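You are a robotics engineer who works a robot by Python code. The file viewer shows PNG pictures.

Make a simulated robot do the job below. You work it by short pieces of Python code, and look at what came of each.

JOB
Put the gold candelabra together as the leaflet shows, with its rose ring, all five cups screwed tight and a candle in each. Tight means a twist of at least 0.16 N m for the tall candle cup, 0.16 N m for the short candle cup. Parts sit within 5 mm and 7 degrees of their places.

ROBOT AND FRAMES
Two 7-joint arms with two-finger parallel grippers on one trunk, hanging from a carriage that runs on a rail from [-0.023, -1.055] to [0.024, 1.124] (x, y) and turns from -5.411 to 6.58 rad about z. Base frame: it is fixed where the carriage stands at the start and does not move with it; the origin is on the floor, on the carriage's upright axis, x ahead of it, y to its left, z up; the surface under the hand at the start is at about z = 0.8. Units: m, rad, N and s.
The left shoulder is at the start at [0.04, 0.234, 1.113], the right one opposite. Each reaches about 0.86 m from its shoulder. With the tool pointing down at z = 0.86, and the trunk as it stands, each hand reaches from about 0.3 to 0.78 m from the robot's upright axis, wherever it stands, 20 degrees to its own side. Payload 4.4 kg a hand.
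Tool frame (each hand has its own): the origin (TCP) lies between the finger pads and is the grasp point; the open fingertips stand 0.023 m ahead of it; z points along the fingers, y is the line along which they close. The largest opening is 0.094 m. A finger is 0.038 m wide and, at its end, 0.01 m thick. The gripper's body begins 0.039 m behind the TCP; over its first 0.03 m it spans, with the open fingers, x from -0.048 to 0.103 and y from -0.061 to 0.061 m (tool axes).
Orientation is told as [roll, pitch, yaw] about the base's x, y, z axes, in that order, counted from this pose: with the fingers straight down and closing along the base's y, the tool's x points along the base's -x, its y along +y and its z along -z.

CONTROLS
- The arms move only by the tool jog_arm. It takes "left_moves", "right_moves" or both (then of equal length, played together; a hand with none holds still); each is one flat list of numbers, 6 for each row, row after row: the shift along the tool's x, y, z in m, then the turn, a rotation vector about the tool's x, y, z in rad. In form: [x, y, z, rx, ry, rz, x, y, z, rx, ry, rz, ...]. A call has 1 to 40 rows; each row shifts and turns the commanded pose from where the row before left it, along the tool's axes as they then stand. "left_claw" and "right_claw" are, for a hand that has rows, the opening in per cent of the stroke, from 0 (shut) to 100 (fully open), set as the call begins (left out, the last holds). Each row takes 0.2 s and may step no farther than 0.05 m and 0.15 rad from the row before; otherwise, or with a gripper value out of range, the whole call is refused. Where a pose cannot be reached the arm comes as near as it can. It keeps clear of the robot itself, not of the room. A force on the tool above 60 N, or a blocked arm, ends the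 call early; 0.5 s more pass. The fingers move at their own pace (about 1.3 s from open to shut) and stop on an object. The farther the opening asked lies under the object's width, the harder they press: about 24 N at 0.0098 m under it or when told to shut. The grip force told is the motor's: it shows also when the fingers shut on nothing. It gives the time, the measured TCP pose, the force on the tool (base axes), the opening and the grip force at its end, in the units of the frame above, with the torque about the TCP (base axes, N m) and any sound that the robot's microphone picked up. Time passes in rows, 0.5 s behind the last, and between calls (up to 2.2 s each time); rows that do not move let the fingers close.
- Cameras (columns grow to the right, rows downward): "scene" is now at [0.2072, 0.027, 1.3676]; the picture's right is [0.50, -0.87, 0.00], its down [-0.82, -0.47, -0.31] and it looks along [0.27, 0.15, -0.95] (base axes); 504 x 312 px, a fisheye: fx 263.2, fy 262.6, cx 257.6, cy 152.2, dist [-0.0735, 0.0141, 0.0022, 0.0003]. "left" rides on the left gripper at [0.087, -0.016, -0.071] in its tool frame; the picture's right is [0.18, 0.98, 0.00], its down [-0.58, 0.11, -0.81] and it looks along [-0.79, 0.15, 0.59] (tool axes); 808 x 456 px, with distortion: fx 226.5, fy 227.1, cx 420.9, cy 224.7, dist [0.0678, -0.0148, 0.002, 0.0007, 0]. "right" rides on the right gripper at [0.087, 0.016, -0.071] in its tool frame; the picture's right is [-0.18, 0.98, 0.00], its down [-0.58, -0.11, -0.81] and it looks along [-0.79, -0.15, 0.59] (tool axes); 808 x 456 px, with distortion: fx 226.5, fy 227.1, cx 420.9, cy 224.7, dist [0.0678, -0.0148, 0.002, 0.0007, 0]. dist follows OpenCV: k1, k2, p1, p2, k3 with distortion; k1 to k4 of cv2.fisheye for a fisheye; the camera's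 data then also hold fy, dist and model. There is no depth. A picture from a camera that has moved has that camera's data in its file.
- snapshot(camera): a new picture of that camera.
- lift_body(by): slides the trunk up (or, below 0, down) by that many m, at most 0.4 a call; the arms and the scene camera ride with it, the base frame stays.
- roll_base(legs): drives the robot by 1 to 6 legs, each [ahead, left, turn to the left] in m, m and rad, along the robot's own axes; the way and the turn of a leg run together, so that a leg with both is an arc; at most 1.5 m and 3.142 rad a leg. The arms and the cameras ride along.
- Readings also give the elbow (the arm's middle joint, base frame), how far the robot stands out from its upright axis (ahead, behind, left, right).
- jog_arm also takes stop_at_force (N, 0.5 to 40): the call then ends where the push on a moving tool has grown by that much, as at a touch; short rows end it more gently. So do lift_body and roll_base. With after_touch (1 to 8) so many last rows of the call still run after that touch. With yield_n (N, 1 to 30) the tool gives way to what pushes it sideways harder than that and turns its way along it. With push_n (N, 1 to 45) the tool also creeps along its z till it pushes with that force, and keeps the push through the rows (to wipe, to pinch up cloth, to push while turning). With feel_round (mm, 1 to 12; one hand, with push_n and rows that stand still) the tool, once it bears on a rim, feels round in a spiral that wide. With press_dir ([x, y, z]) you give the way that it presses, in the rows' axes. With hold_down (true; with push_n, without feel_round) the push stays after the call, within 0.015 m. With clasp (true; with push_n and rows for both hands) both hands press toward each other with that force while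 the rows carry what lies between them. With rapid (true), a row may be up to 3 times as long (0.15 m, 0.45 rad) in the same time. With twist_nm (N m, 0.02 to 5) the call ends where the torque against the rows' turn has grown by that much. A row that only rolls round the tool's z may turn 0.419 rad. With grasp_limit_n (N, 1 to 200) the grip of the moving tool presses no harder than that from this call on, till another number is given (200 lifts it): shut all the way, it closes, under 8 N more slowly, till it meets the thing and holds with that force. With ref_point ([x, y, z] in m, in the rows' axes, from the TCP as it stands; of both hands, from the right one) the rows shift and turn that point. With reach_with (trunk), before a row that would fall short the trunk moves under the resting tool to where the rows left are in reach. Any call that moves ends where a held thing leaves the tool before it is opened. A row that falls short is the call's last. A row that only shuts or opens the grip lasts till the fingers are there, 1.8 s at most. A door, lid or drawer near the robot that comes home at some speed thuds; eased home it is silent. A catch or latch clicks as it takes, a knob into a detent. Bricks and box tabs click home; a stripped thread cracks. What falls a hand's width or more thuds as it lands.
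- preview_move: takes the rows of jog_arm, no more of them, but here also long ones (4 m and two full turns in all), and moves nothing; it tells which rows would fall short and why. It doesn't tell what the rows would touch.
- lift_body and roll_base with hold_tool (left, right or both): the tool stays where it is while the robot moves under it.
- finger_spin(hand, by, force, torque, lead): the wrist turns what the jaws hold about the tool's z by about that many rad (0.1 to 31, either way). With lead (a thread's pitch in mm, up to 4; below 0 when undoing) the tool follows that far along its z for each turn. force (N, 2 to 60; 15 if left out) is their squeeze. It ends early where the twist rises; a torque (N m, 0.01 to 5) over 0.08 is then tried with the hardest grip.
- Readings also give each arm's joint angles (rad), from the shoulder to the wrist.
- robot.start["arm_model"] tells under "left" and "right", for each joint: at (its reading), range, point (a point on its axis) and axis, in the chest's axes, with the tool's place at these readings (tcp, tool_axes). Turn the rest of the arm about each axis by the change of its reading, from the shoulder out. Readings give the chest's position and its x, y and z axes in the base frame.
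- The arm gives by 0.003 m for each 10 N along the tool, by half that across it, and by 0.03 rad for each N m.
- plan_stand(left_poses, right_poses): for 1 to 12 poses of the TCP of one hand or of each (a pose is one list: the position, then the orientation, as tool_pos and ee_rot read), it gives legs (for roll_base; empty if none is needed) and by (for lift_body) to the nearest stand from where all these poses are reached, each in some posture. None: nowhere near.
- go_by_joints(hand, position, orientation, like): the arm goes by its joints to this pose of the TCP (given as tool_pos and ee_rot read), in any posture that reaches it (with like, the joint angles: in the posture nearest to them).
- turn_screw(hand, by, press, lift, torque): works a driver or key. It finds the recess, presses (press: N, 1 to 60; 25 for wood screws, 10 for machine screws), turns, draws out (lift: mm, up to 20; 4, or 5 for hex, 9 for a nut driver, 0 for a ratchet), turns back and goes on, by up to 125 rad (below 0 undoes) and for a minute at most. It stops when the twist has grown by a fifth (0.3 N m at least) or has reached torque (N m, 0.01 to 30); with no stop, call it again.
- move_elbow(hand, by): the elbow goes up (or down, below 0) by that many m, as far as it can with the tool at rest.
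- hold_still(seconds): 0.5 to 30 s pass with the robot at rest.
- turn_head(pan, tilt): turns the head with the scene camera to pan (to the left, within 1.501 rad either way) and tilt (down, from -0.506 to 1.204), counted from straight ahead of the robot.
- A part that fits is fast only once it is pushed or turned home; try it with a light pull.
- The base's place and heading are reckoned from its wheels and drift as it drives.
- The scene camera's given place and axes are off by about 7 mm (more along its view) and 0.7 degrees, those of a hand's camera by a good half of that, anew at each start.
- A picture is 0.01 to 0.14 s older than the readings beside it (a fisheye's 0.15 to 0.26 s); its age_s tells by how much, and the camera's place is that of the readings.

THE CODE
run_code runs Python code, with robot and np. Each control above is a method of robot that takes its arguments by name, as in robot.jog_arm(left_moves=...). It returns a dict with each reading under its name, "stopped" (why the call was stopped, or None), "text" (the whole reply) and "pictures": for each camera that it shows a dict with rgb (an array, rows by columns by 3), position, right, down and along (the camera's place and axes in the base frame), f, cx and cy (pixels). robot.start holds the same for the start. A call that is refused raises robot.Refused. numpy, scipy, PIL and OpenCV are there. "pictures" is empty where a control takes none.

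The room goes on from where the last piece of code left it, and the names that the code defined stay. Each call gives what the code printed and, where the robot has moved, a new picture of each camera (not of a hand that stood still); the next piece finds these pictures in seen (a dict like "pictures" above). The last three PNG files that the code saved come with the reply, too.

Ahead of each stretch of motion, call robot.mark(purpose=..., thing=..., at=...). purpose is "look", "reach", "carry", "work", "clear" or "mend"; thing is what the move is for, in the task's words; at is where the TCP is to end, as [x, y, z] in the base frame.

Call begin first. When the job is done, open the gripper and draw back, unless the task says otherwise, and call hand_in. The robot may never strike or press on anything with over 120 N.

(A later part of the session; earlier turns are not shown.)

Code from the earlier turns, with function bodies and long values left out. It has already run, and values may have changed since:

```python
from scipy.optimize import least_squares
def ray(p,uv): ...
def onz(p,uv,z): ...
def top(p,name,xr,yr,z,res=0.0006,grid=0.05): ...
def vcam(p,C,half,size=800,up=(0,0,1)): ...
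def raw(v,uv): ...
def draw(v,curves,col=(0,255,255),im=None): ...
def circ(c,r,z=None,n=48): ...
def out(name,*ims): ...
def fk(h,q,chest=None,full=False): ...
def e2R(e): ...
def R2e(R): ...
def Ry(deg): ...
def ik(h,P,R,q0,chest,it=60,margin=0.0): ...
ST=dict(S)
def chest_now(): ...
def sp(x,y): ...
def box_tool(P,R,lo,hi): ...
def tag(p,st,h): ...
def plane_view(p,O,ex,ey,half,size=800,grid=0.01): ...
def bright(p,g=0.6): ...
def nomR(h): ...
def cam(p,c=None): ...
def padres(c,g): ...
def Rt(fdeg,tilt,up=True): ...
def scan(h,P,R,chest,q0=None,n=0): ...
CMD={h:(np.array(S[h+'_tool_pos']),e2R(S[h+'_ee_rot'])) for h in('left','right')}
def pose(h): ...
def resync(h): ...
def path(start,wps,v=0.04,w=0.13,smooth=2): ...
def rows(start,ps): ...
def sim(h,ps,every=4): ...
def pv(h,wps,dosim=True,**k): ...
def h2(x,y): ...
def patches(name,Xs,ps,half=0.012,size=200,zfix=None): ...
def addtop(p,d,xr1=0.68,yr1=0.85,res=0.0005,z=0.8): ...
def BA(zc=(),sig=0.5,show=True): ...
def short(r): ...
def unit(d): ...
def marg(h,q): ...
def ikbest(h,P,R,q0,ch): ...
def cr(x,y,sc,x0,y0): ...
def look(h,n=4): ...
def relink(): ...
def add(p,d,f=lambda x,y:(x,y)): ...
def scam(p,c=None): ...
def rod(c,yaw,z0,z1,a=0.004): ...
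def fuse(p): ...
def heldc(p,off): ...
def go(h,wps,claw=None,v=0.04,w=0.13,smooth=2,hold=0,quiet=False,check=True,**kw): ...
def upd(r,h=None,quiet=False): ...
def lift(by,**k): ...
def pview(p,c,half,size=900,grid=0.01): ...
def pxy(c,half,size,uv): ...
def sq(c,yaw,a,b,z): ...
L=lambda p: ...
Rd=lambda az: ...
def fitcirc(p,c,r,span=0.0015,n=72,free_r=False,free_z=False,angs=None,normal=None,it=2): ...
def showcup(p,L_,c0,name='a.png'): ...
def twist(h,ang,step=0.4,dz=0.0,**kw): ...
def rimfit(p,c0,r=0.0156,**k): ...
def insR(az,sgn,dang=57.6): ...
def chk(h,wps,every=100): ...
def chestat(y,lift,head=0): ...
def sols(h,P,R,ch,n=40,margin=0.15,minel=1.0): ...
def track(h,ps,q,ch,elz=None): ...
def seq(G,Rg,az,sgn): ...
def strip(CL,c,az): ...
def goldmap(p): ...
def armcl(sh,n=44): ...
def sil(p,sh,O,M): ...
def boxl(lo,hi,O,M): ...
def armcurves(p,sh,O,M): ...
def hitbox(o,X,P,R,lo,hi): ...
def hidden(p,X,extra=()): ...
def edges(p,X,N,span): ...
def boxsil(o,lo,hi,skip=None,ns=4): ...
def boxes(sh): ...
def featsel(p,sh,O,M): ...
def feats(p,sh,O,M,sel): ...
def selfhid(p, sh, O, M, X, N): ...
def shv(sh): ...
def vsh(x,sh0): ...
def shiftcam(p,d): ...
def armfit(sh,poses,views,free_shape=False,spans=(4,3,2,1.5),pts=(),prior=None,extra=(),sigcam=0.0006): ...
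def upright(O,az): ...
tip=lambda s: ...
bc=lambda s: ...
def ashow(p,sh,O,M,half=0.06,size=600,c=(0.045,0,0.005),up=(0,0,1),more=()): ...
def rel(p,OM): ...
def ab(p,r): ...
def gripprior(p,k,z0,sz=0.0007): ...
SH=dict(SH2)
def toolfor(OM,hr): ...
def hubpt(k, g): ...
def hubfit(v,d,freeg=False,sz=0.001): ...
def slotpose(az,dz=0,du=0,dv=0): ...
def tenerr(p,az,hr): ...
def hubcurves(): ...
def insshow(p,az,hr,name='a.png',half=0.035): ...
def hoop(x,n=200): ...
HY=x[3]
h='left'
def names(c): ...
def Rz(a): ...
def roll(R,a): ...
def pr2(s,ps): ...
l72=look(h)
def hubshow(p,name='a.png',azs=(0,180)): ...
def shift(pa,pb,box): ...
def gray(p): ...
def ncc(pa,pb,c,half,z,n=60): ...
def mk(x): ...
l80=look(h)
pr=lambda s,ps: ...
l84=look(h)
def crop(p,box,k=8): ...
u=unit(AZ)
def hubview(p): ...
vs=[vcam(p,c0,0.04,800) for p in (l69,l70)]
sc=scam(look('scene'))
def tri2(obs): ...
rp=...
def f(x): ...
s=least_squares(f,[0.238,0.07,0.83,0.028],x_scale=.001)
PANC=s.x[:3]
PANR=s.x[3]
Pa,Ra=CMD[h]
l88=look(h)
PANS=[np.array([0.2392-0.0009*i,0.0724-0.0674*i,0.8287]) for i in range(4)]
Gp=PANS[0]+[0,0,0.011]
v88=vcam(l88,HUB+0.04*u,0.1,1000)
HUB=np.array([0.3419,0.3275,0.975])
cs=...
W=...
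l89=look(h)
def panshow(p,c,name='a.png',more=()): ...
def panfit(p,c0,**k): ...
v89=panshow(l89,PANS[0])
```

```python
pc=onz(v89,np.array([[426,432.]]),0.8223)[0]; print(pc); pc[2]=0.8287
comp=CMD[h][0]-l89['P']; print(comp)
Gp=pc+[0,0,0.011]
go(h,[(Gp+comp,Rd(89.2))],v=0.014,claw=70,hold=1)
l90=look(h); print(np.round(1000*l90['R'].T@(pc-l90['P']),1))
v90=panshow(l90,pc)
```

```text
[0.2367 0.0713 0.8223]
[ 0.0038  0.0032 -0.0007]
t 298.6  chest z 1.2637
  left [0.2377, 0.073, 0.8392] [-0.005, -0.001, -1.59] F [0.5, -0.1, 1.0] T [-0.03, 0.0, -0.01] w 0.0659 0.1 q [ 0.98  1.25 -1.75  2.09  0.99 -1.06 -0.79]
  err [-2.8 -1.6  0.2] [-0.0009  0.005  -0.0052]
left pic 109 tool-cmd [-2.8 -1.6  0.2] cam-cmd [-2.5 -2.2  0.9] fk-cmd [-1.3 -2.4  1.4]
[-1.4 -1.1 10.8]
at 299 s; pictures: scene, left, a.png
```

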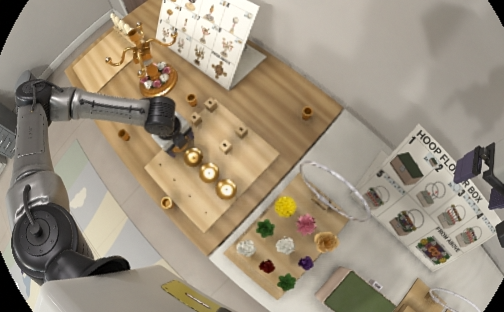

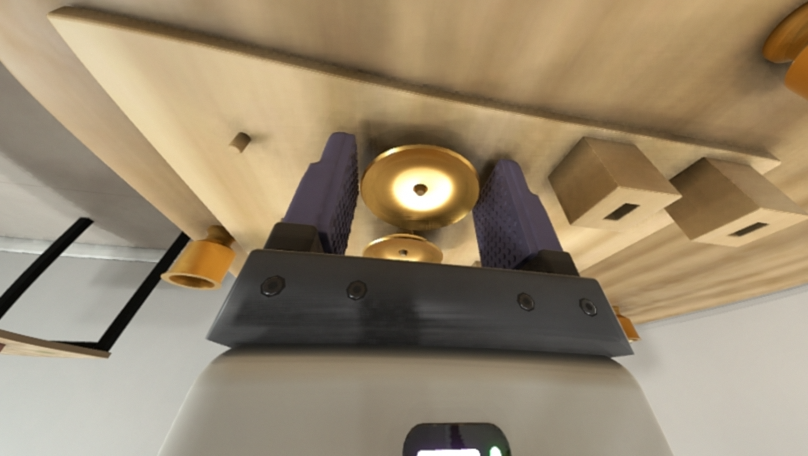

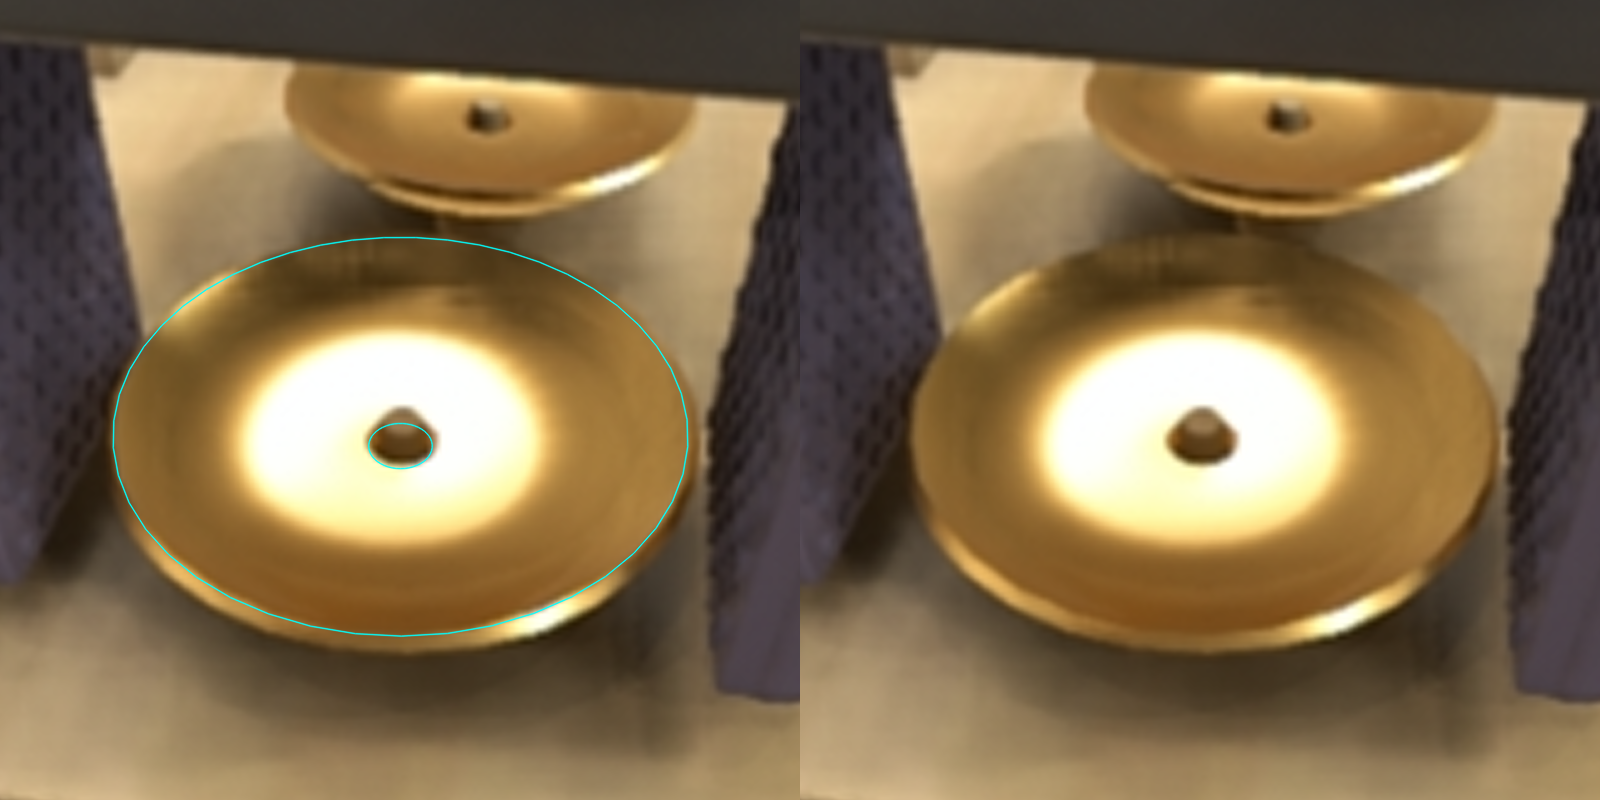

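```python
Pa,Ra=CMD[h]
go(h,[(Pa-0.001*Ra[:,1],Ra,0.001)],claw=0,smooth=0,hold=4,grasp_limit_n=15)
l91=look(h)
STUD={a:HUB+0.1105*unit(HY+a)+[0,0,0.031] for a in (0,90,180,270)}
obs={0:[l72,l80,l88],180:[l72,l80,l84,l88],270:[l80],90:[l88]}
VS={a:[vcam(p,STUD[a],0.02,400) for p in obs[a]] for a in obs}
out('a.png',*(VS[0]+VS[270]+VS[90])); out('b.png',*VS[180])
v91=panshow(l91,pc,'c.png')
```

```text
t 299.8  chest z 1.2637
  left [0.2367, 0.0729, 0.8391] [-0.005, -0.001, -1.59] F [0.4, 0.1, -1.0] T [0.0, 0.03, -0.04] w 0.0544 14.0 q [ 0.98  1.25 -1.75  2.09  0.99 -1.06 -0.78]
  err [-2.8 -1.7  0.1] [-0.0009  0.005  -0.0052]
left pic 110 tool-cmd [-2.8 -1.7  0.1] cam-cmd [-1.6 -3.3 -0.2] fk-cmd [-2.3 -1.8  1.3]
at 300 s; pictures: scene, left, a.png, b.png, c.png
```

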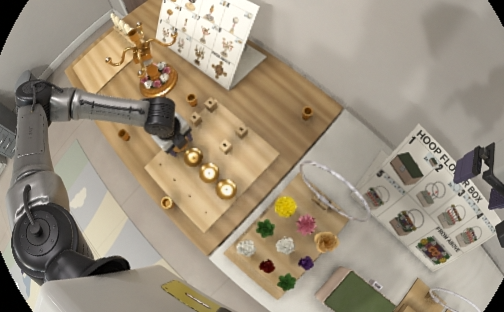

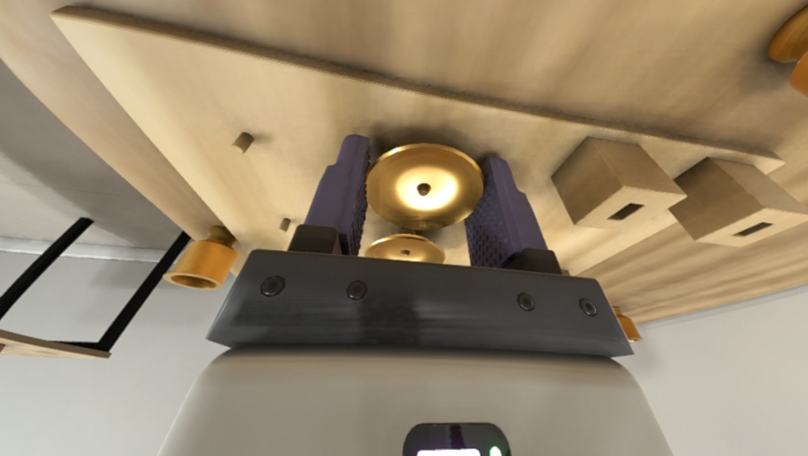

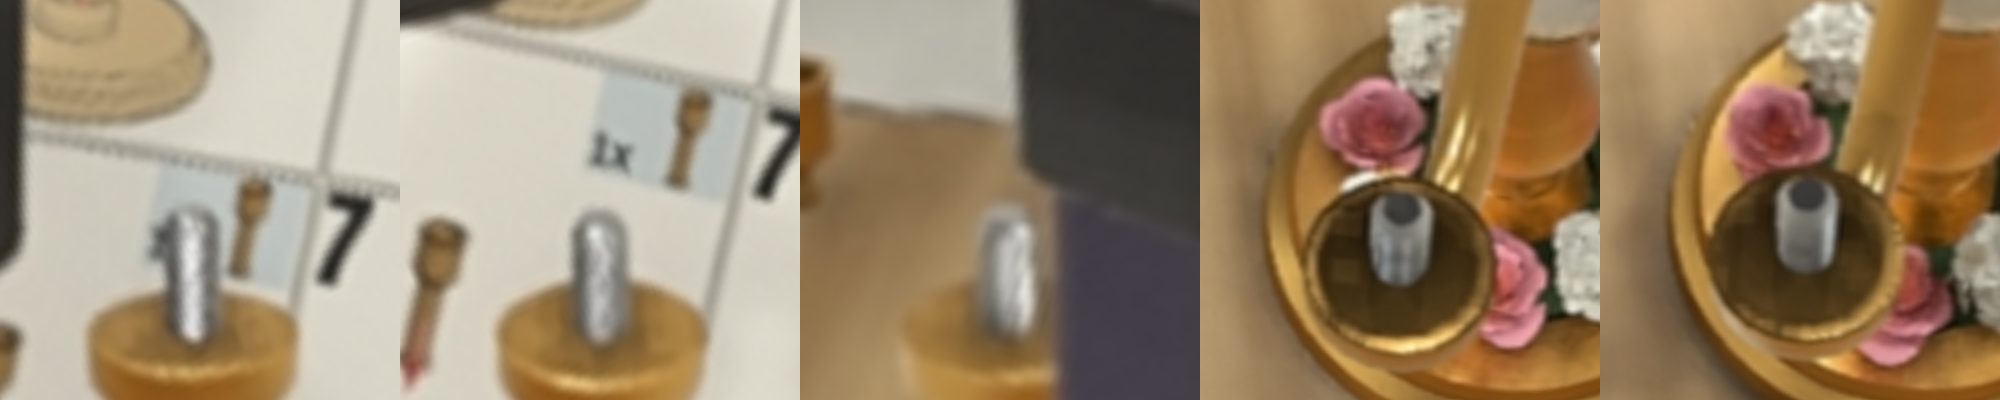

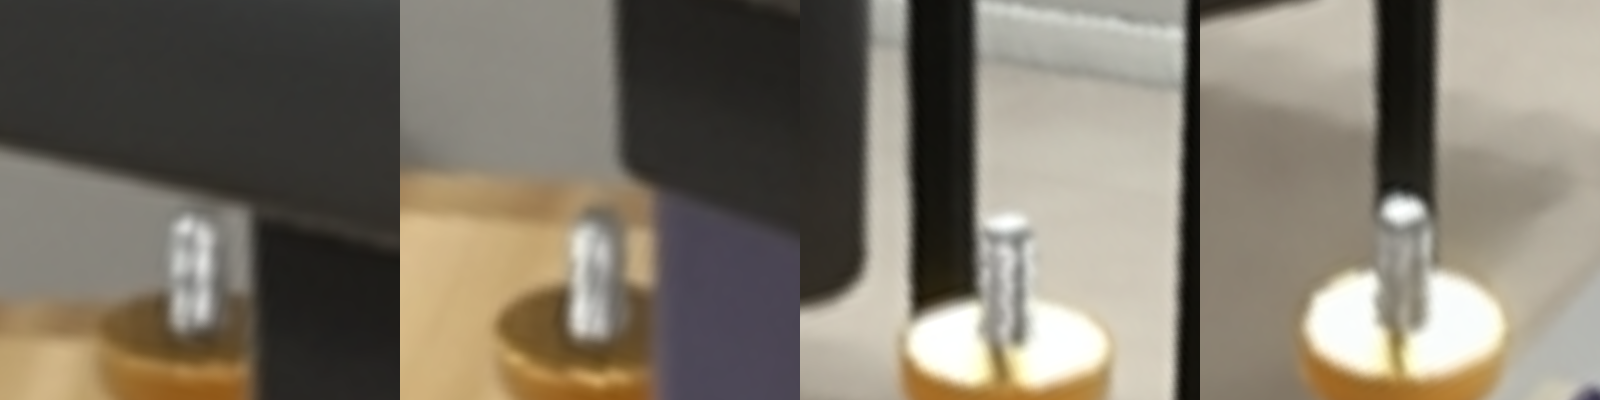

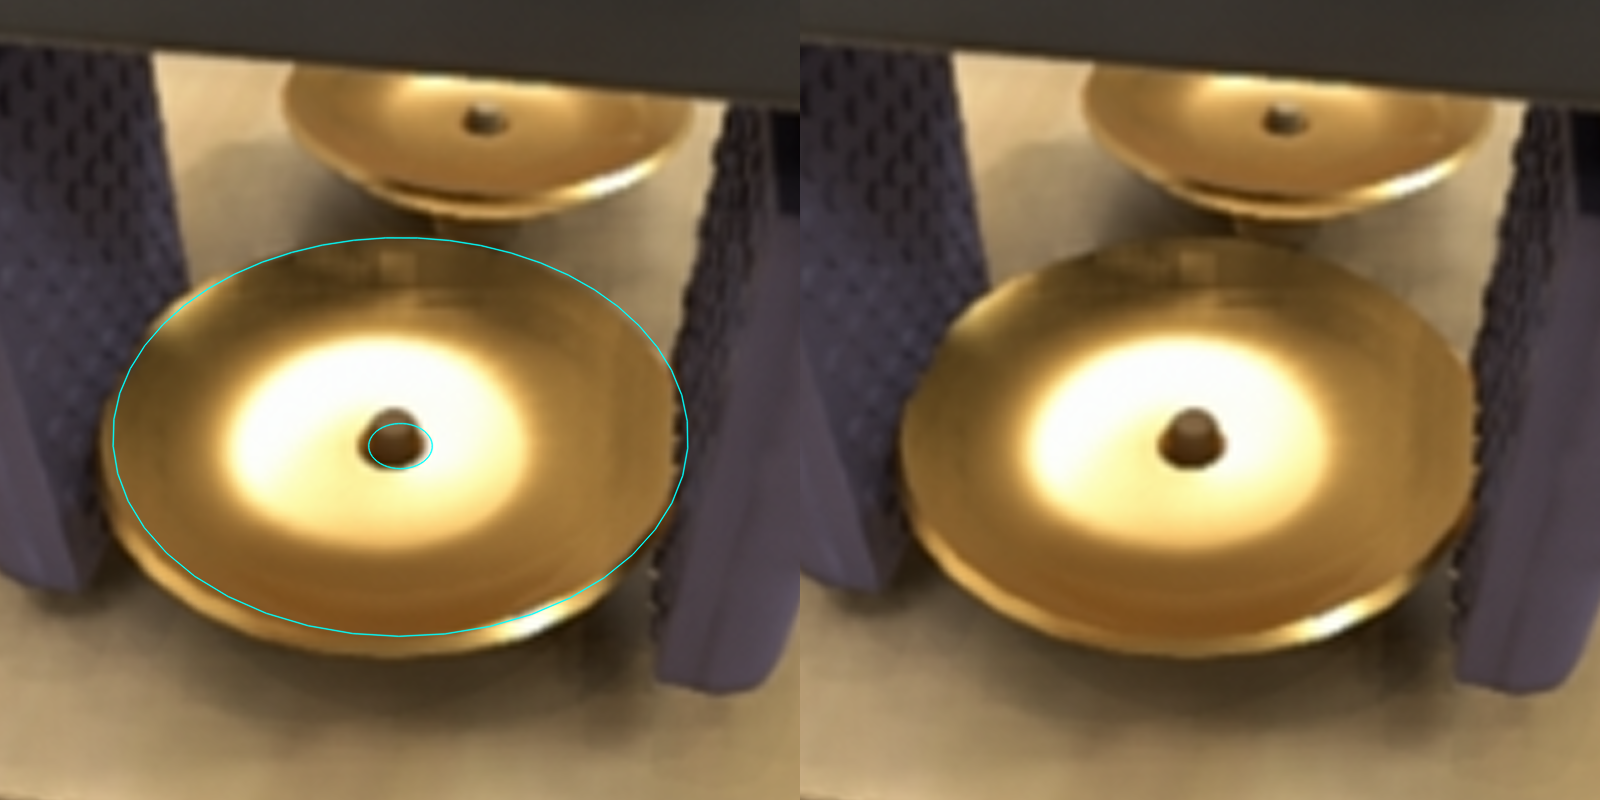

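```python
pk={0:[(193,212),(199,217),(207,211)],180:[(194,215),(196,211),(208,221),(203,209)]}
for a in pk: STUD[a]=tri2(list(zip(VS[a],pk[a]))); print(a,STUD[a],np.linalg.norm(STUD[a][:2]-HUB[:2]))
zs=(STUD[0][2]+STUD[180][2])/2
STUD[270]=onz(VS[270][0],np.array([[201,209.]]),zs)[0]; STUD[90]=onz(VS[90][0],np.array([[206,195.]]),zs)[0]
for a in (270,90): print(a,STUD[a],np.linalg.norm(STUD[a][:2]-HUB[:2]))
print(np.mean(list(STUD.values()),0))
# hole (inner floor) in tool frame
hole=onz(v91,np.array([[392,444.]]),0.8226)[0]; PH=l91['R'].T@(hole-l91['P']); print(PH*1000)
Pa,Ra=CMD[h]
def overstud(a,dz,R,ph): return STUD[a]+[0,0,dz]-R@ph
Rp=Rd(80)
Ph=overstud(90,0.042,Rp,PH)
W=[(Pa+[0,0,0.02],Ra,0.01),(Pa+[0.0,0.02,0.13],Ra,0.035),(np.array([0.25,0.20,1.06]),Rd(88),0.04),(np.array([0.30,0.32,1.11]),Rd(85),0.04),(Ph+[-0.012,-0.015,0.045],Rp,0.035),(Ph+[0.001,0.002,0],Rp,0.015)]
print(Ph); chk(h,W+[(overstud(90,-0.012,Rp,PH),Rp)],3)
```

```text
0 [0.436  0.2709 1.0048] 0.10982469907599798
180 [0.2465 0.3845 1.0043] 0.11114967500287339
270 [0.2853 0.2324 1.0045] 0.11070829982078635
90 [0.3976 0.4212 1.0045] 0.10900998612666928
[0.3414 0.3272 1.0045]
[-0.456   0.2884 16.3348]
[0.3974 0.4217 1.0629]
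0 [0.2395 0.0746 0.8415] [ 0.98  1.26 -1.75  2.09  0.99 -1.05 -0.79] 0.0 elbow [0.03 0.25 1.18]
3 [0.2395 0.0803 0.8901] [ 1.06  1.33 -1.71  2.18  1.08 -1.14 -0.83] 0.0 elbow [0.01 0.26 1.2 ]
6 [0.2414 0.114  0.9846] [ 1.22  1.48 -1.6   2.25  1.3  -1.3  -0.99] 0.0 elbow [-0.03  0.26  1.24]
9 [0.2531 0.2018 1.0575] [ 1.35  1.58 -1.48  2.07  1.51 -1.45 -1.33] 0.0 elbow [-0.07  0.26  1.26]
12 [0.2925 0.3003 1.1012] [ 1.42  1.49 -1.41  1.69  1.56 -1.58 -1.66] 0.0 elbow [-0.03  0.26  1.26]
15 [0.3576 0.3785 1.1086] [ 1.46  1.26 -1.39  1.19  1.51 -1.63 -2.  ] 0.0 elbow [0.05 0.26 1.25]
18 [0.3924 0.4157 1.0839] [ 1.45  1.09 -1.4   0.83  1.49 -1.58 -2.21] 0.0 elbow [0.12 0.24 1.25]
21 [0.3976 0.4221 1.019 ] [ 1.34  1.02 -1.41  0.7   1.52 -1.46 -2.28] 0.0 elbow [0.14 0.23 1.22]
22 [0.3974 0.4217 1.0089] [ 1.32  1.02 -1.41  0.69  1.52 -1.44 -2.28] 0.0001 elbow [0.14 0.23 1.21]
every row is in reach
at 300 s; pictures: scene
```

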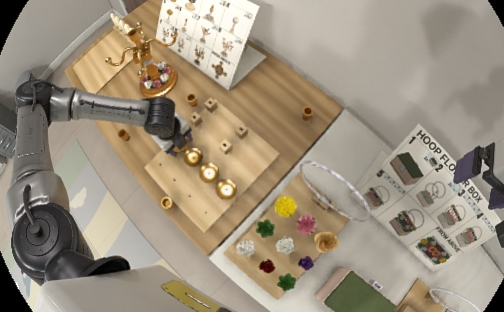

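```python
robot.mark(purpose='carry',thing='drip pan',at=list(map(float,overstud(90,-0.012,Rp,PH))))
go(h,W,hold=1)
l92=look(h)
def studshow(p,a,ph,name='a.png'):
    S=STUD[a]; hc=heldc(p,ph)
    v=vcam(p,S+[0,0,-0.004],0.015,700); v2=vcam(p,hc,0.015,700)
    out(name,draw(v,[circ(S,0.002,S[2]),circ(S,0.003,S[2]-0.0012),circ(S,0.003,S[2]-0.0128),circ(S,0.0105,S[2]-0.0128)]),draw(v2,[circ(hc,0.0035,hc[2])]))
    print('hole - stud mm',np.round(1000*(hc-S),1)); return v,v2
va,vb=studshow(l92,90,PH)
```

```text
t 304.4  chest z 1.2666
  left [0.3991, 0.4205, 1.0616] [-0.003, -0.003, -1.75] F [0.2, 0.3, 0.1] T [-0.03, -0.02, -0.01] w 0.0544 14.4 q [ 1.4   1.04 -1.36  0.74  1.46 -1.55 -2.26]
  err [ 0.7 -3.2 -1.3] [-0.0024  0.0035 -0.0047]
left pic 111 tool-cmd [ 0.7 -3.2 -1.3] cam-cmd [-0.3 -2.8 -1. ] fk-cmd [-0.7 -2.2 -0.6]
hole - stud mm [ 1.1 -1.  40.9]
at 304 s; pictures: scene, left, a.png
```

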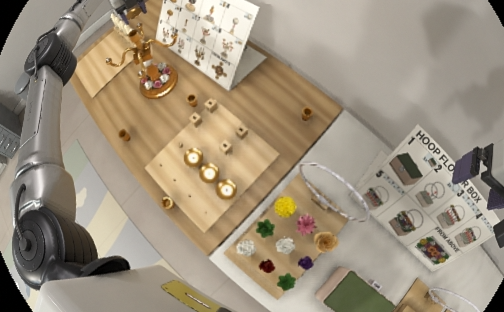

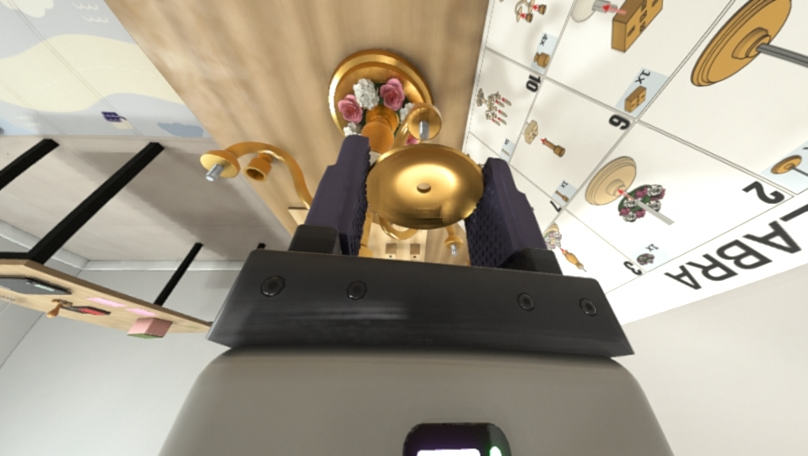

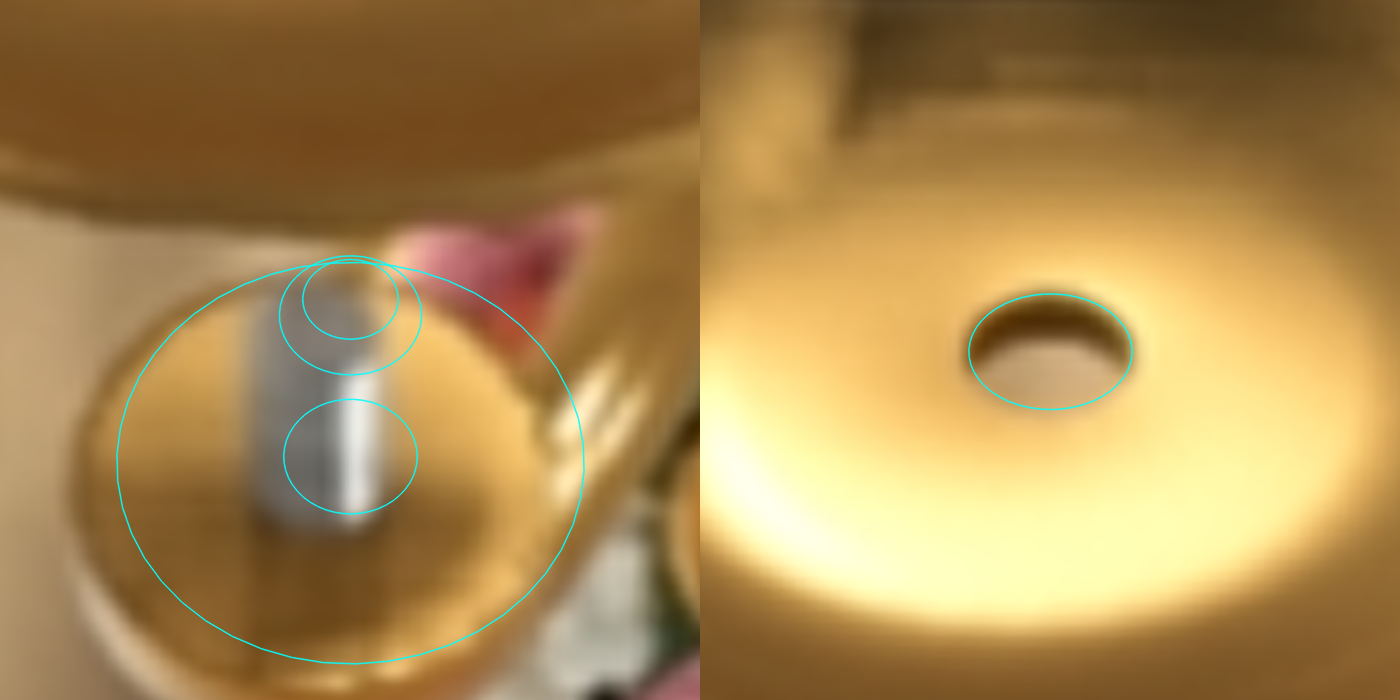

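```python
def setstud(a,v,uv):
    z=STUD[a][2]; S=onz(v,np.array([uv],float),z-0.0128)[0]; S[2]=z; print('stud',a,S,'moved',np.round(1000*(S-STUD[a]),1)); STUD[a]=S
setstud(90,va,(312,474))
def aim(p,a,dz,ph):
    "commanded pose that puts the held point ph dz above stud a"
    Pa,Ra=CMD[h]; return Pa+(STUD[a]+[0,0,dz]-heldc(p,ph)),Ra
Pc_,Rc=aim(l92,90,0.0055,PH)
go(h,[(Pc_+[0,0,0.012],Rc,0.012),(Pc_,Rc,0.006)],hold=1)
l93=look(h); va,vb=studshow(l93,90,PH)
```

```text
stud 90 [0.3993 0.4222 1.0045] moved [1.7 1.  0. ]
t 306.2  chest z 1.2666
  left [0.3987, 0.424, 1.0274] [-0.003, -0.002, -1.75] F [0.3, -0.1, -0.5] T [0.02, 0.01, -0.03] w 0.0544 14.0 q [ 1.33  1.01 -1.34  0.68  1.47 -1.49 -2.29]
  err [-0.3 -1.7 -0.1] [-0.0014  0.0033 -0.0047]
left pic 112 tool-cmd [-0.3 -1.7 -0.1] cam-cmd [ 0.6 -2.4 -1. ] fk-cmd [-0.8 -2.3 -0.5]
hole - stud mm [-0.1  0.9  6.1]
at 306 s; pictures: scene, left, a.png
```

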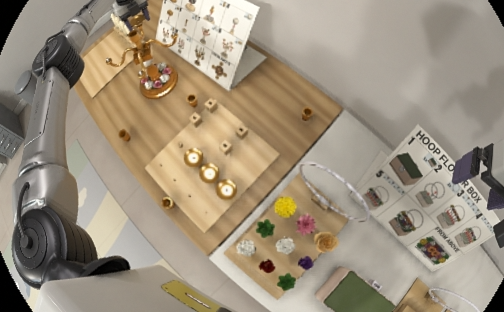

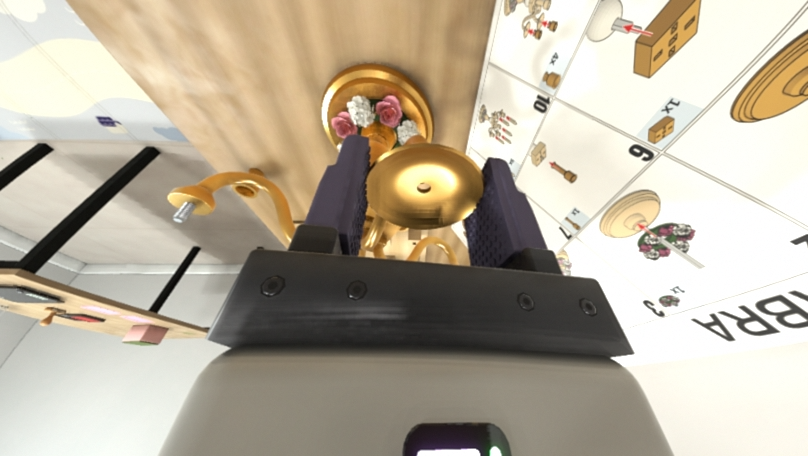

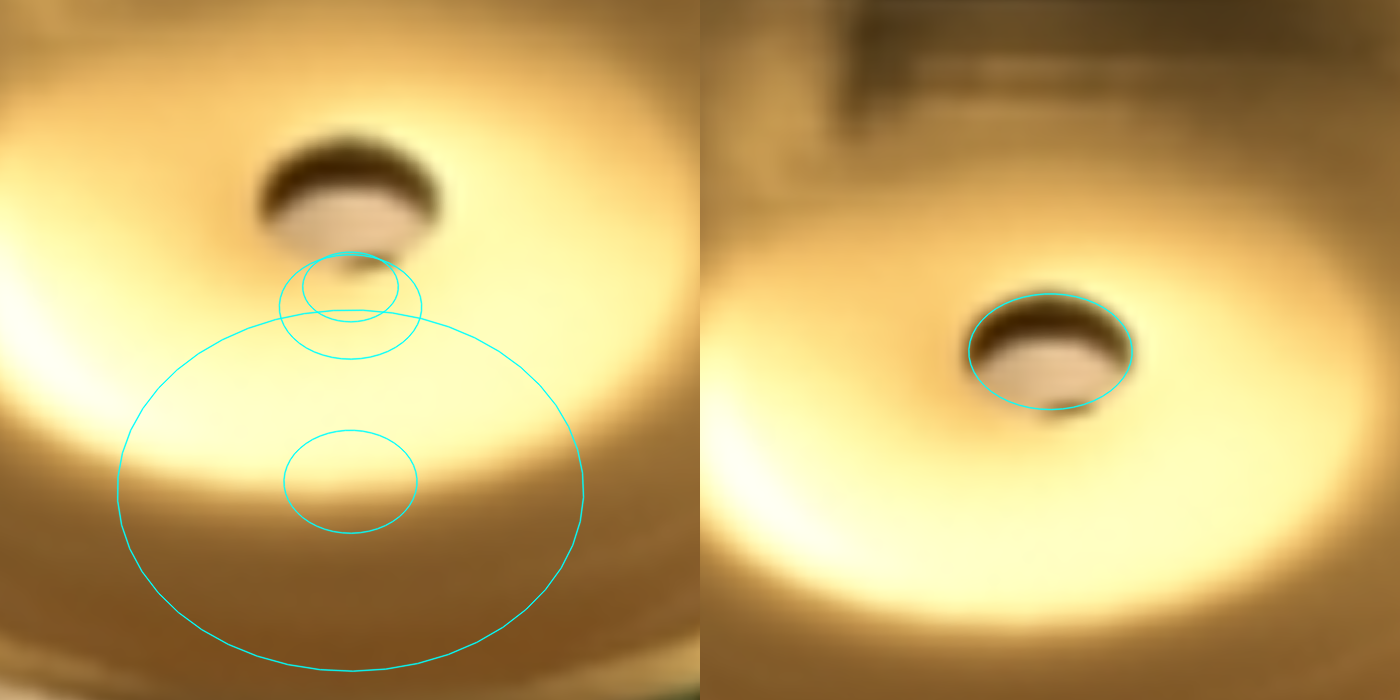

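```python
Pa,Ra=CMD[h]
P1=Pa+[-0.0003,-0.0006,-0.002]
r=go(h,[(P1,Ra,0.002),(P1+[0,0,-0.0155],Ra,0.003)],smooth=0,stop_at_force=3.5)
l94=look(h); va,vb=studshow(l94,90,PH)
```

```text
t 308.0  chest z 1.2667
  left [0.4005, 0.4222, 1.0106] [-0.003, -0.003, -1.75] F [-0.1, 0.4, 1.3] T [-0.04, 0.03, 0.02] w 0.0544 14.6 q [ 1.3   0.99 -1.34  0.66  1.48 -1.46 -2.31]
  err [ 1.8 -2.9  0.6] [-0.0024  0.0035 -0.0047]
left pic 113 tool-cmd [ 1.8 -2.9  0.6] cam-cmd [ 1.1 -4.   0.6] fk-cmd [ 1.  -2.3  0.6]
hole - stud mm [  1.   -1.  -10.3]
at 308 s; pictures: scene, left, a.png
```

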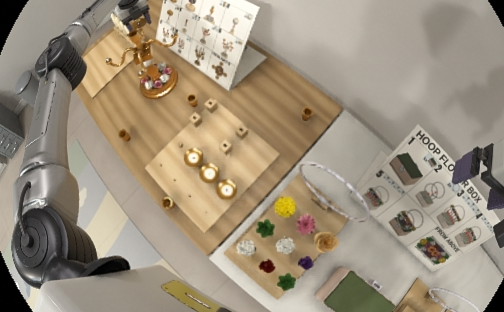

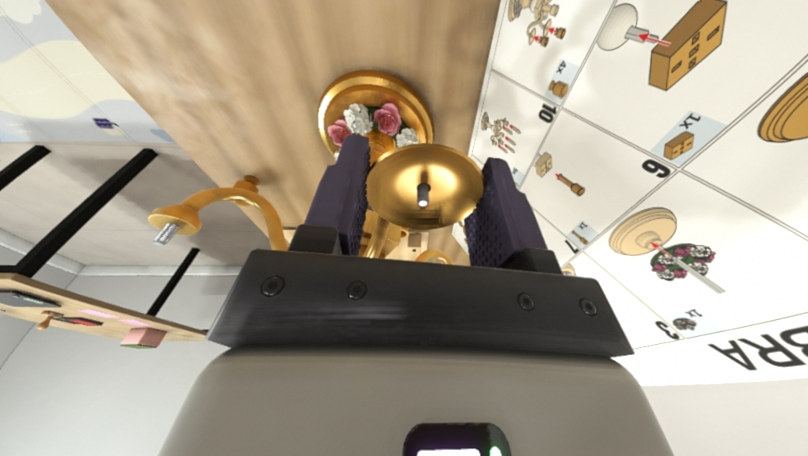

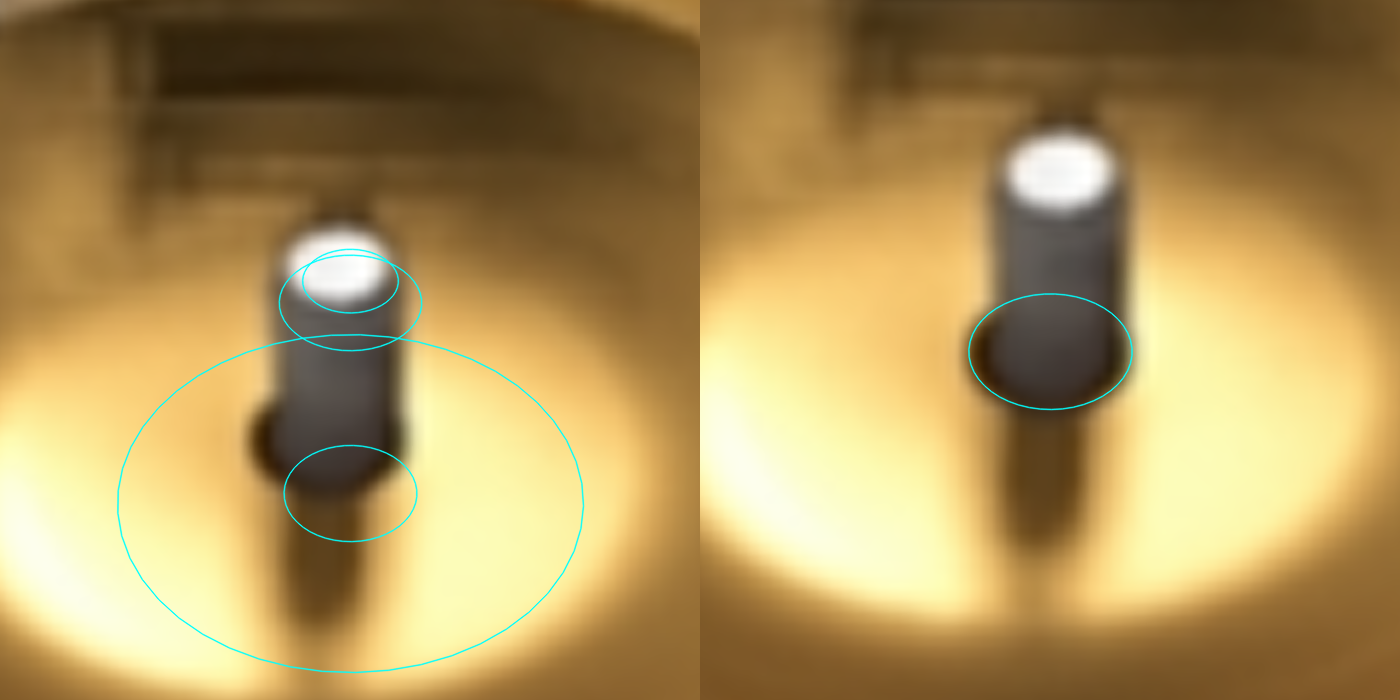

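```python
STUD[90][:2]=(STUD[90][:2]+heldc(l94,PH)[:2])/2
PANS=[np.array([0.2367-0.0009*i,0.0714-0.0674*i,0.8287]) for i in range(4)]
def leave(claw,up=0.03,thing='drip pan'):
    Pa,Ra=CMD[h]; robot.mark(purpose='clear',thing=thing,at=list(map(float,Pa+[0,0,up])))
    go(h,[(Pa+[0,0,0.0006],Ra,0.0002),(Pa+[0,0,up],Ra,0.018)],claw=claw,smooth=0)
leave(74)
l95=look(h)
Gp=PANS[1]+[0,0,0.011]
W=[(np.array([0.385,0.40,1.10]),Rd(81),0.03),(np.array([0.30,0.25,1.10]),Rd(85),0.04),(np.array([0.25,0.07,1.0]),Rd(88),0.04),(Gp+[0.003,0.002,0.035],Rd(89.2),0.03)]
robot.mark(purpose='reach',thing='drip pan',at=list(map(float,Gp)))
go(h,W,claw=76,hold=1)
l96=look(h); v96=panshow(l96,PANS[1]); out('b.png',l95['rgb'])
```

```text
t 309.9  chest z 1.2666
  left [0.3986, 0.421, 1.0414] [-0.003, -0.002, -1.75] F [0.6, -0.3, -0.5] T [-0.02, -0.01, -0.01] w 0.0694 0.0 q [ 1.34  1.03 -1.32  0.72  1.46 -1.52 -2.28]
  err [-0.1 -4.1  1.4] [-0.0014  0.0033 -0.0047]
left pic 114 tool-cmd [-0.1 -4.1  1.4] cam-cmd [ 0.4 -3.6 -0. ] fk-cmd [-1.4 -2.9  1.2]
t 314.1  chest z 1.2636
  left [0.2368, 0.0038, 0.8745] [-0.001, -0.002, -1.594] F [-0.1, 0.6, 0.0] T [-0.01, 0.03, 0.03] w 0.0717 0.0 q [ 0.98  1.17 -1.7   2.26  0.94 -1.23 -0.59]
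  err [-2.  -2.2 -0.2] [-0.002   0.001  -0.0092]
left pic 115 tool-cmd [-2.  -2.2 -0.2] cam-cmd [-2.9 -2.1  0.3] fk-cmd [-2.6 -1.6  0.7]
at 314 s; pictures: scene, left, a.png, b.png
```

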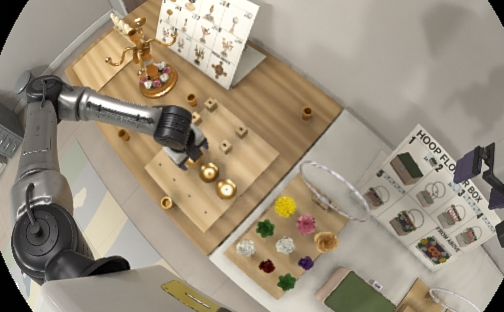

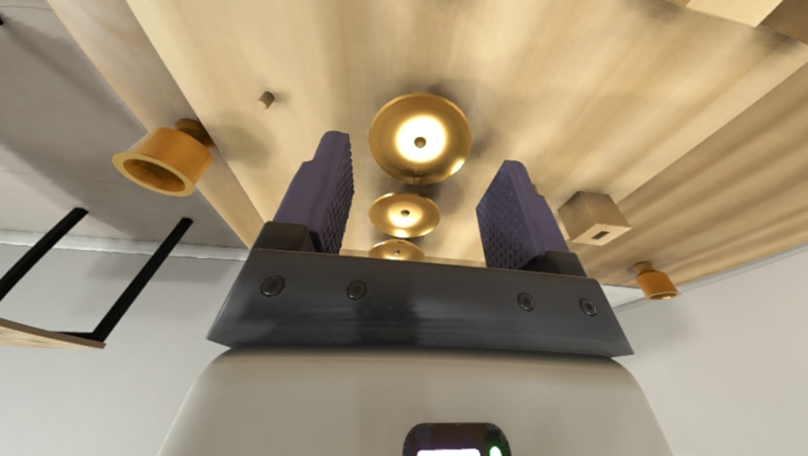

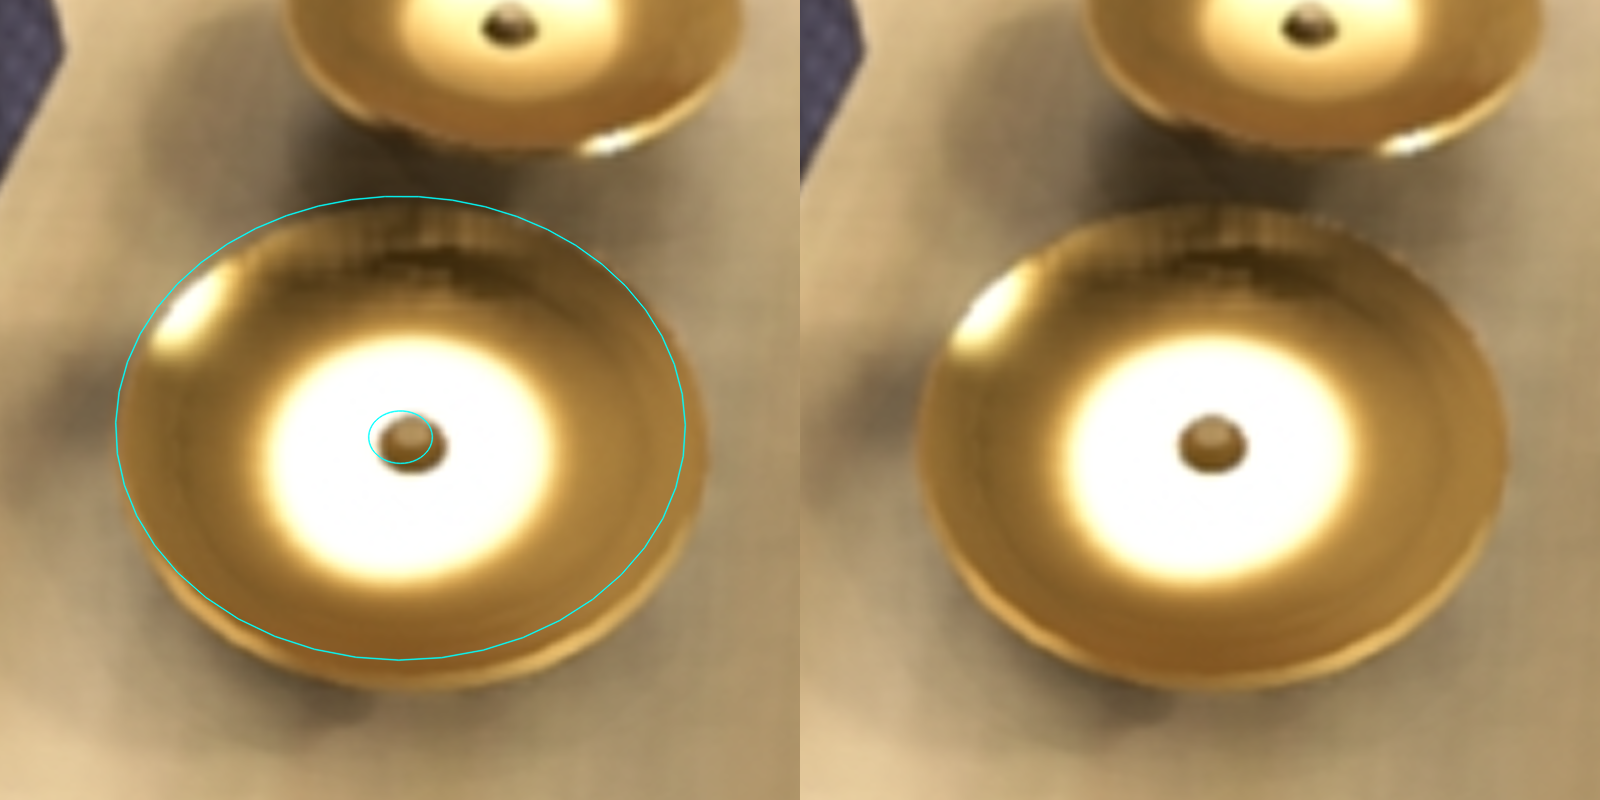

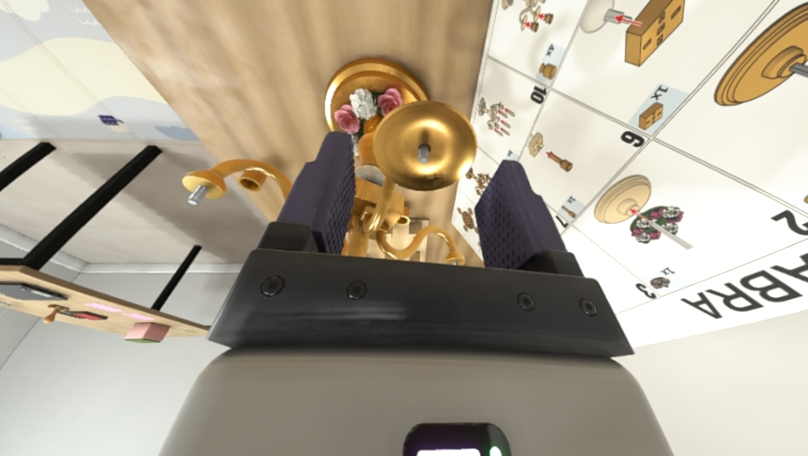

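```python
def blob(v,uv,rad=55):
    g=v['rgb'][...,1].astype(float); Y,X=np.mgrid[:g.shape[0],:g.shape[1]]; m=(np.hypot(X-uv[0],Y-uv[1])<rad)
    th=(g[m].max()+np.percentile(g[m],5))/2; k=m&(g<th+20); xs,ys=X[k],Y[k]
    return np.array([(np.percentile(xs,1)+np.percentile(xs,99))/2,np.percentile(ys,99.5)]),np.percentile(xs,99)-np.percentile(xs,1)
def grabpan(p,v,uv):
    pc=onz(v,np.array([uv],float),0.8223)[0]; print('pan',pc); pc[2]=0.8287
    comp=CMD[h][0]-p['P']
    go(h,[(pc+[0,0,0.011]+comp,Rd(89.2))],v=0.014,claw=70,hold=1,quiet=True)
    q=look(h); v2=vcam(q,pc,0.04,800); b,wd=blob(v2,(400,440)); hole=onz(v2,np.array([[b[0],b[1]-24]]),0.8226)[0]
    t=q['R'].T@(hole-q['P']); print('hole in tool',np.round(1000*t,1),b,wd)
    Pa,Ra=CMD[h]; dy=np.clip(t[1],-0.002,0.002) if abs(t[1])>0.0006 else 0
    go(h,[(Pa+(dy*0.9+1e-5)*Ra[:,1],Ra,0.002)],claw=0,smooth=0,hold=4,grasp_limit_n=15)
    return np.array([t[0],0.0003,t[2]])
PH=grabpan(l96,v96,(413,445))
assert 0.052<ST['left_gripper_width']<0.059
Pa,Ra=CMD[h]; Rp=Rd(100); Ph=overstud(180,0.042,Rp,PH)
W=[(Pa+[0,0,0.02],Ra,0.01),(Pa+[0.0,0.03,0.13],Ra,0.035),(np.array([0.225,0.19,1.06]),Rd(94),0.04),(Ph+[-0.004,-0.04,0.02],Rp,0.035),(Ph+[0.001,0.003,0],Rp,0.015)]
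robot.mark(purpose='carry',thing='drip pan',at=list(map(float,overstud(180,-0.0103,Rp,PH))))
go(h,W,hold=1)
l97=look(h); va,vb=studshow(l97,180,PH)
```

```text
pan [0.2343 0.0048 0.8223]
left pic 116 tool-cmd [-3.6 -1.7  0.8] cam-cmd [-3.3 -0.9  0.2] fk-cmd [-4.8 -1.8  0.6]
hole in tool [-0.6  2.9 17.5] [382.5 466. ] 67.0
t 316.6  chest z 1.2636
  left [0.2358, 0.0054, 0.8404] [-0.002, -0.002, -1.583] F [0.0, 0.0, 0.2] T [-0.03, 0.0, 0.0] w 0.0544 13.0 q [ 0.92  1.14 -1.71  2.18  0.88 -1.17 -0.58]
  err [-2.8 -1.5  0.8] [-0.002   0.002   0.0018]
t 320.9  chest z 1.2636
  left [0.2463, 0.3845, 1.0643] [-0.007, 0.004, -1.396] F [0.2, 0.4, -1.8] T [0.02, 0.02, 0.03] w 0.0544 12.6 q [ 1.2   1.55 -1.29  1.47  1.57 -1.48 -1.68]
  err [-0.8 -3.5  0.5] [0.0027 0.0076 0.0003]
left pic 117 tool-cmd [-0.8 -3.5  0.5] cam-cmd [-0.7 -2.6  1. ] fk-cmd [-2.  -2.7  1.9]
hole - stud mm [ 0.1 -0.  42.8]
at 321 s; pictures: scene, left, a.png
```

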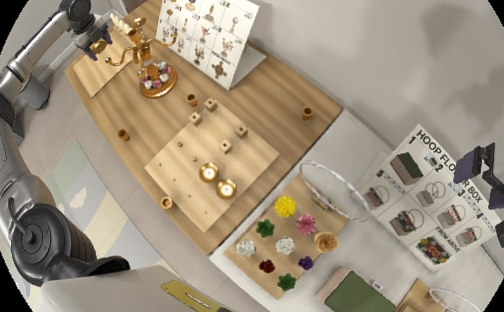

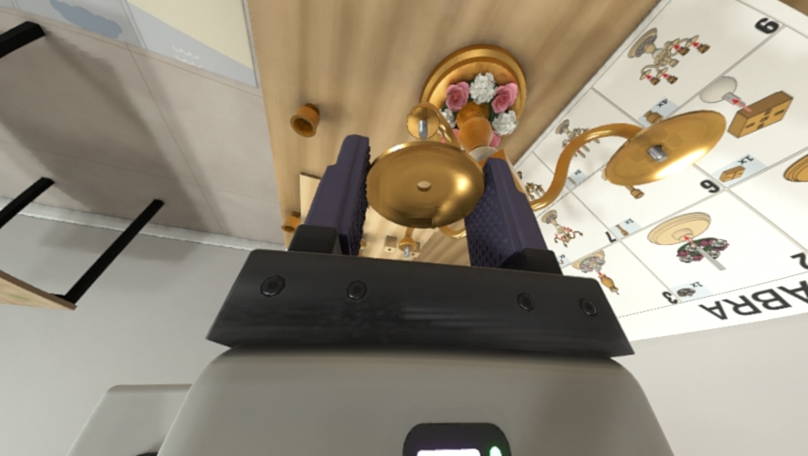

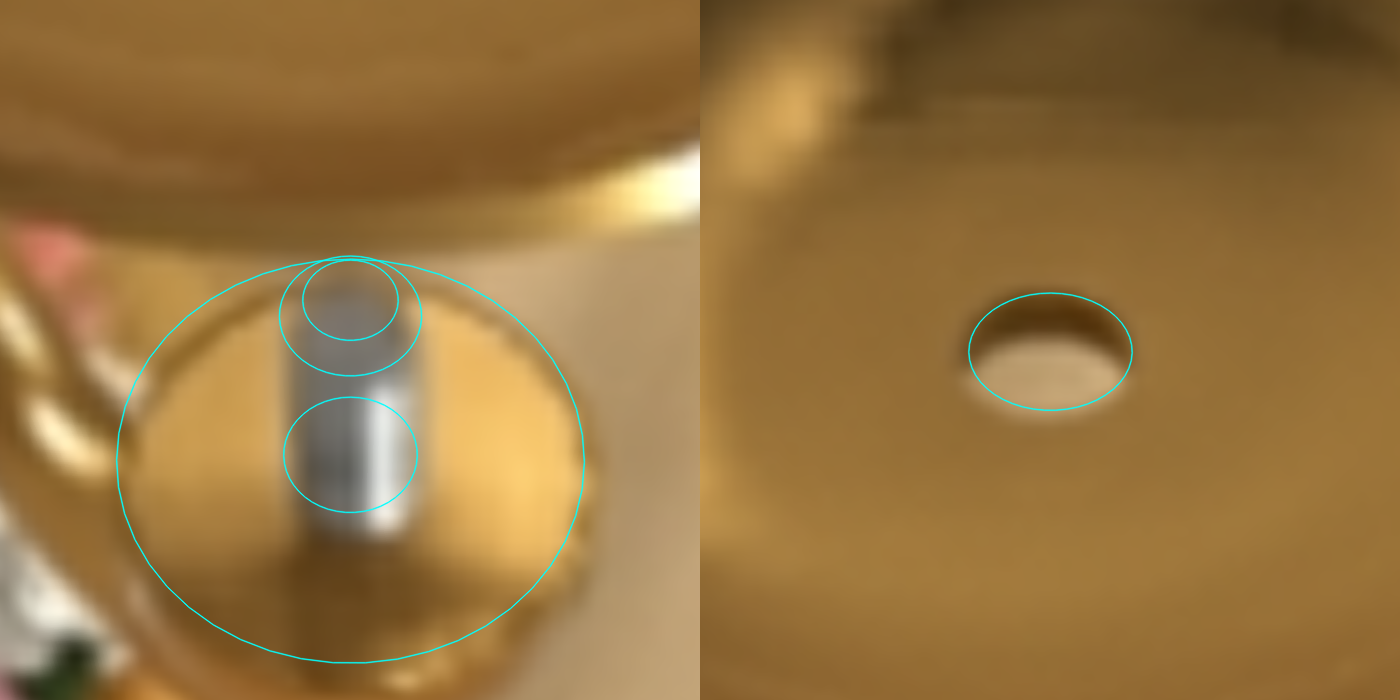

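```python
setstud(180,va,(358,478)); PH=PH+[0.0003,0.0001,0]
def putpan(p,a):
    Pc_,Rc=aim(p,a,0.0050,PH)
    go(h,[(Pc_+[0,0,0.012],Rc,0.012),(Pc_,Rc,0.006)],hold=1,quiet=True)
    q=look(h); studshow(q,a,PH,'b.png')
    e=STUD[a]-heldc(q,PH); Pa,Ra=CMD[h]
    P1=Pa+np.r_[0.7*e[:2],-0.0015]
    r=go(h,[(P1,Ra,0.002),(np.r_[P1[:2],Pa[2]+e[2]-0.0113],Ra,0.003)],smooth=0,stop_at_force=3.5)
    q=look(h); studshow(q,a,PH); return q
l98=putpan(l97,180)
```

```text
stud 180 [0.2457 0.3856 1.0043] moved [-0.8  1.   0. ]
left pic 118 tool-cmd [-1.5 -2.6 -0. ] cam-cmd [-0.4 -3.5 -0.3] fk-cmd [-2.4 -2.7  0.5]
hole - stud mm [-0.2  0.1  4.1]
t 324.4 STOP stopped in row 5 (left hand): the force on the tool changed by as much as was asked; the commanded pose now li chest z 1.2636
  left [0.2453, 0.3879, 1.0227] [-0.007, 0.006, -1.396] F [-0.7, 0.7, 2.0] T [-0.01, 0.02, 0.0] w 0.0544 13.4 q [ 1.13  1.53 -1.33  1.44  1.57 -1.37 -1.69]
  err [-1.  -0.9  0. ] [0.0047 0.0079 0.0003]
left pic 119 tool-cmd [-1.  -0.9  0. ] cam-cmd [-0.7 -2.5 -2.6] fk-cmd [-1.8 -2.1 -0.8]
hole - stud mm [ 0.   1.4 -0.4]
at 324 s; pictures: scene, left, b.png, a.png
```

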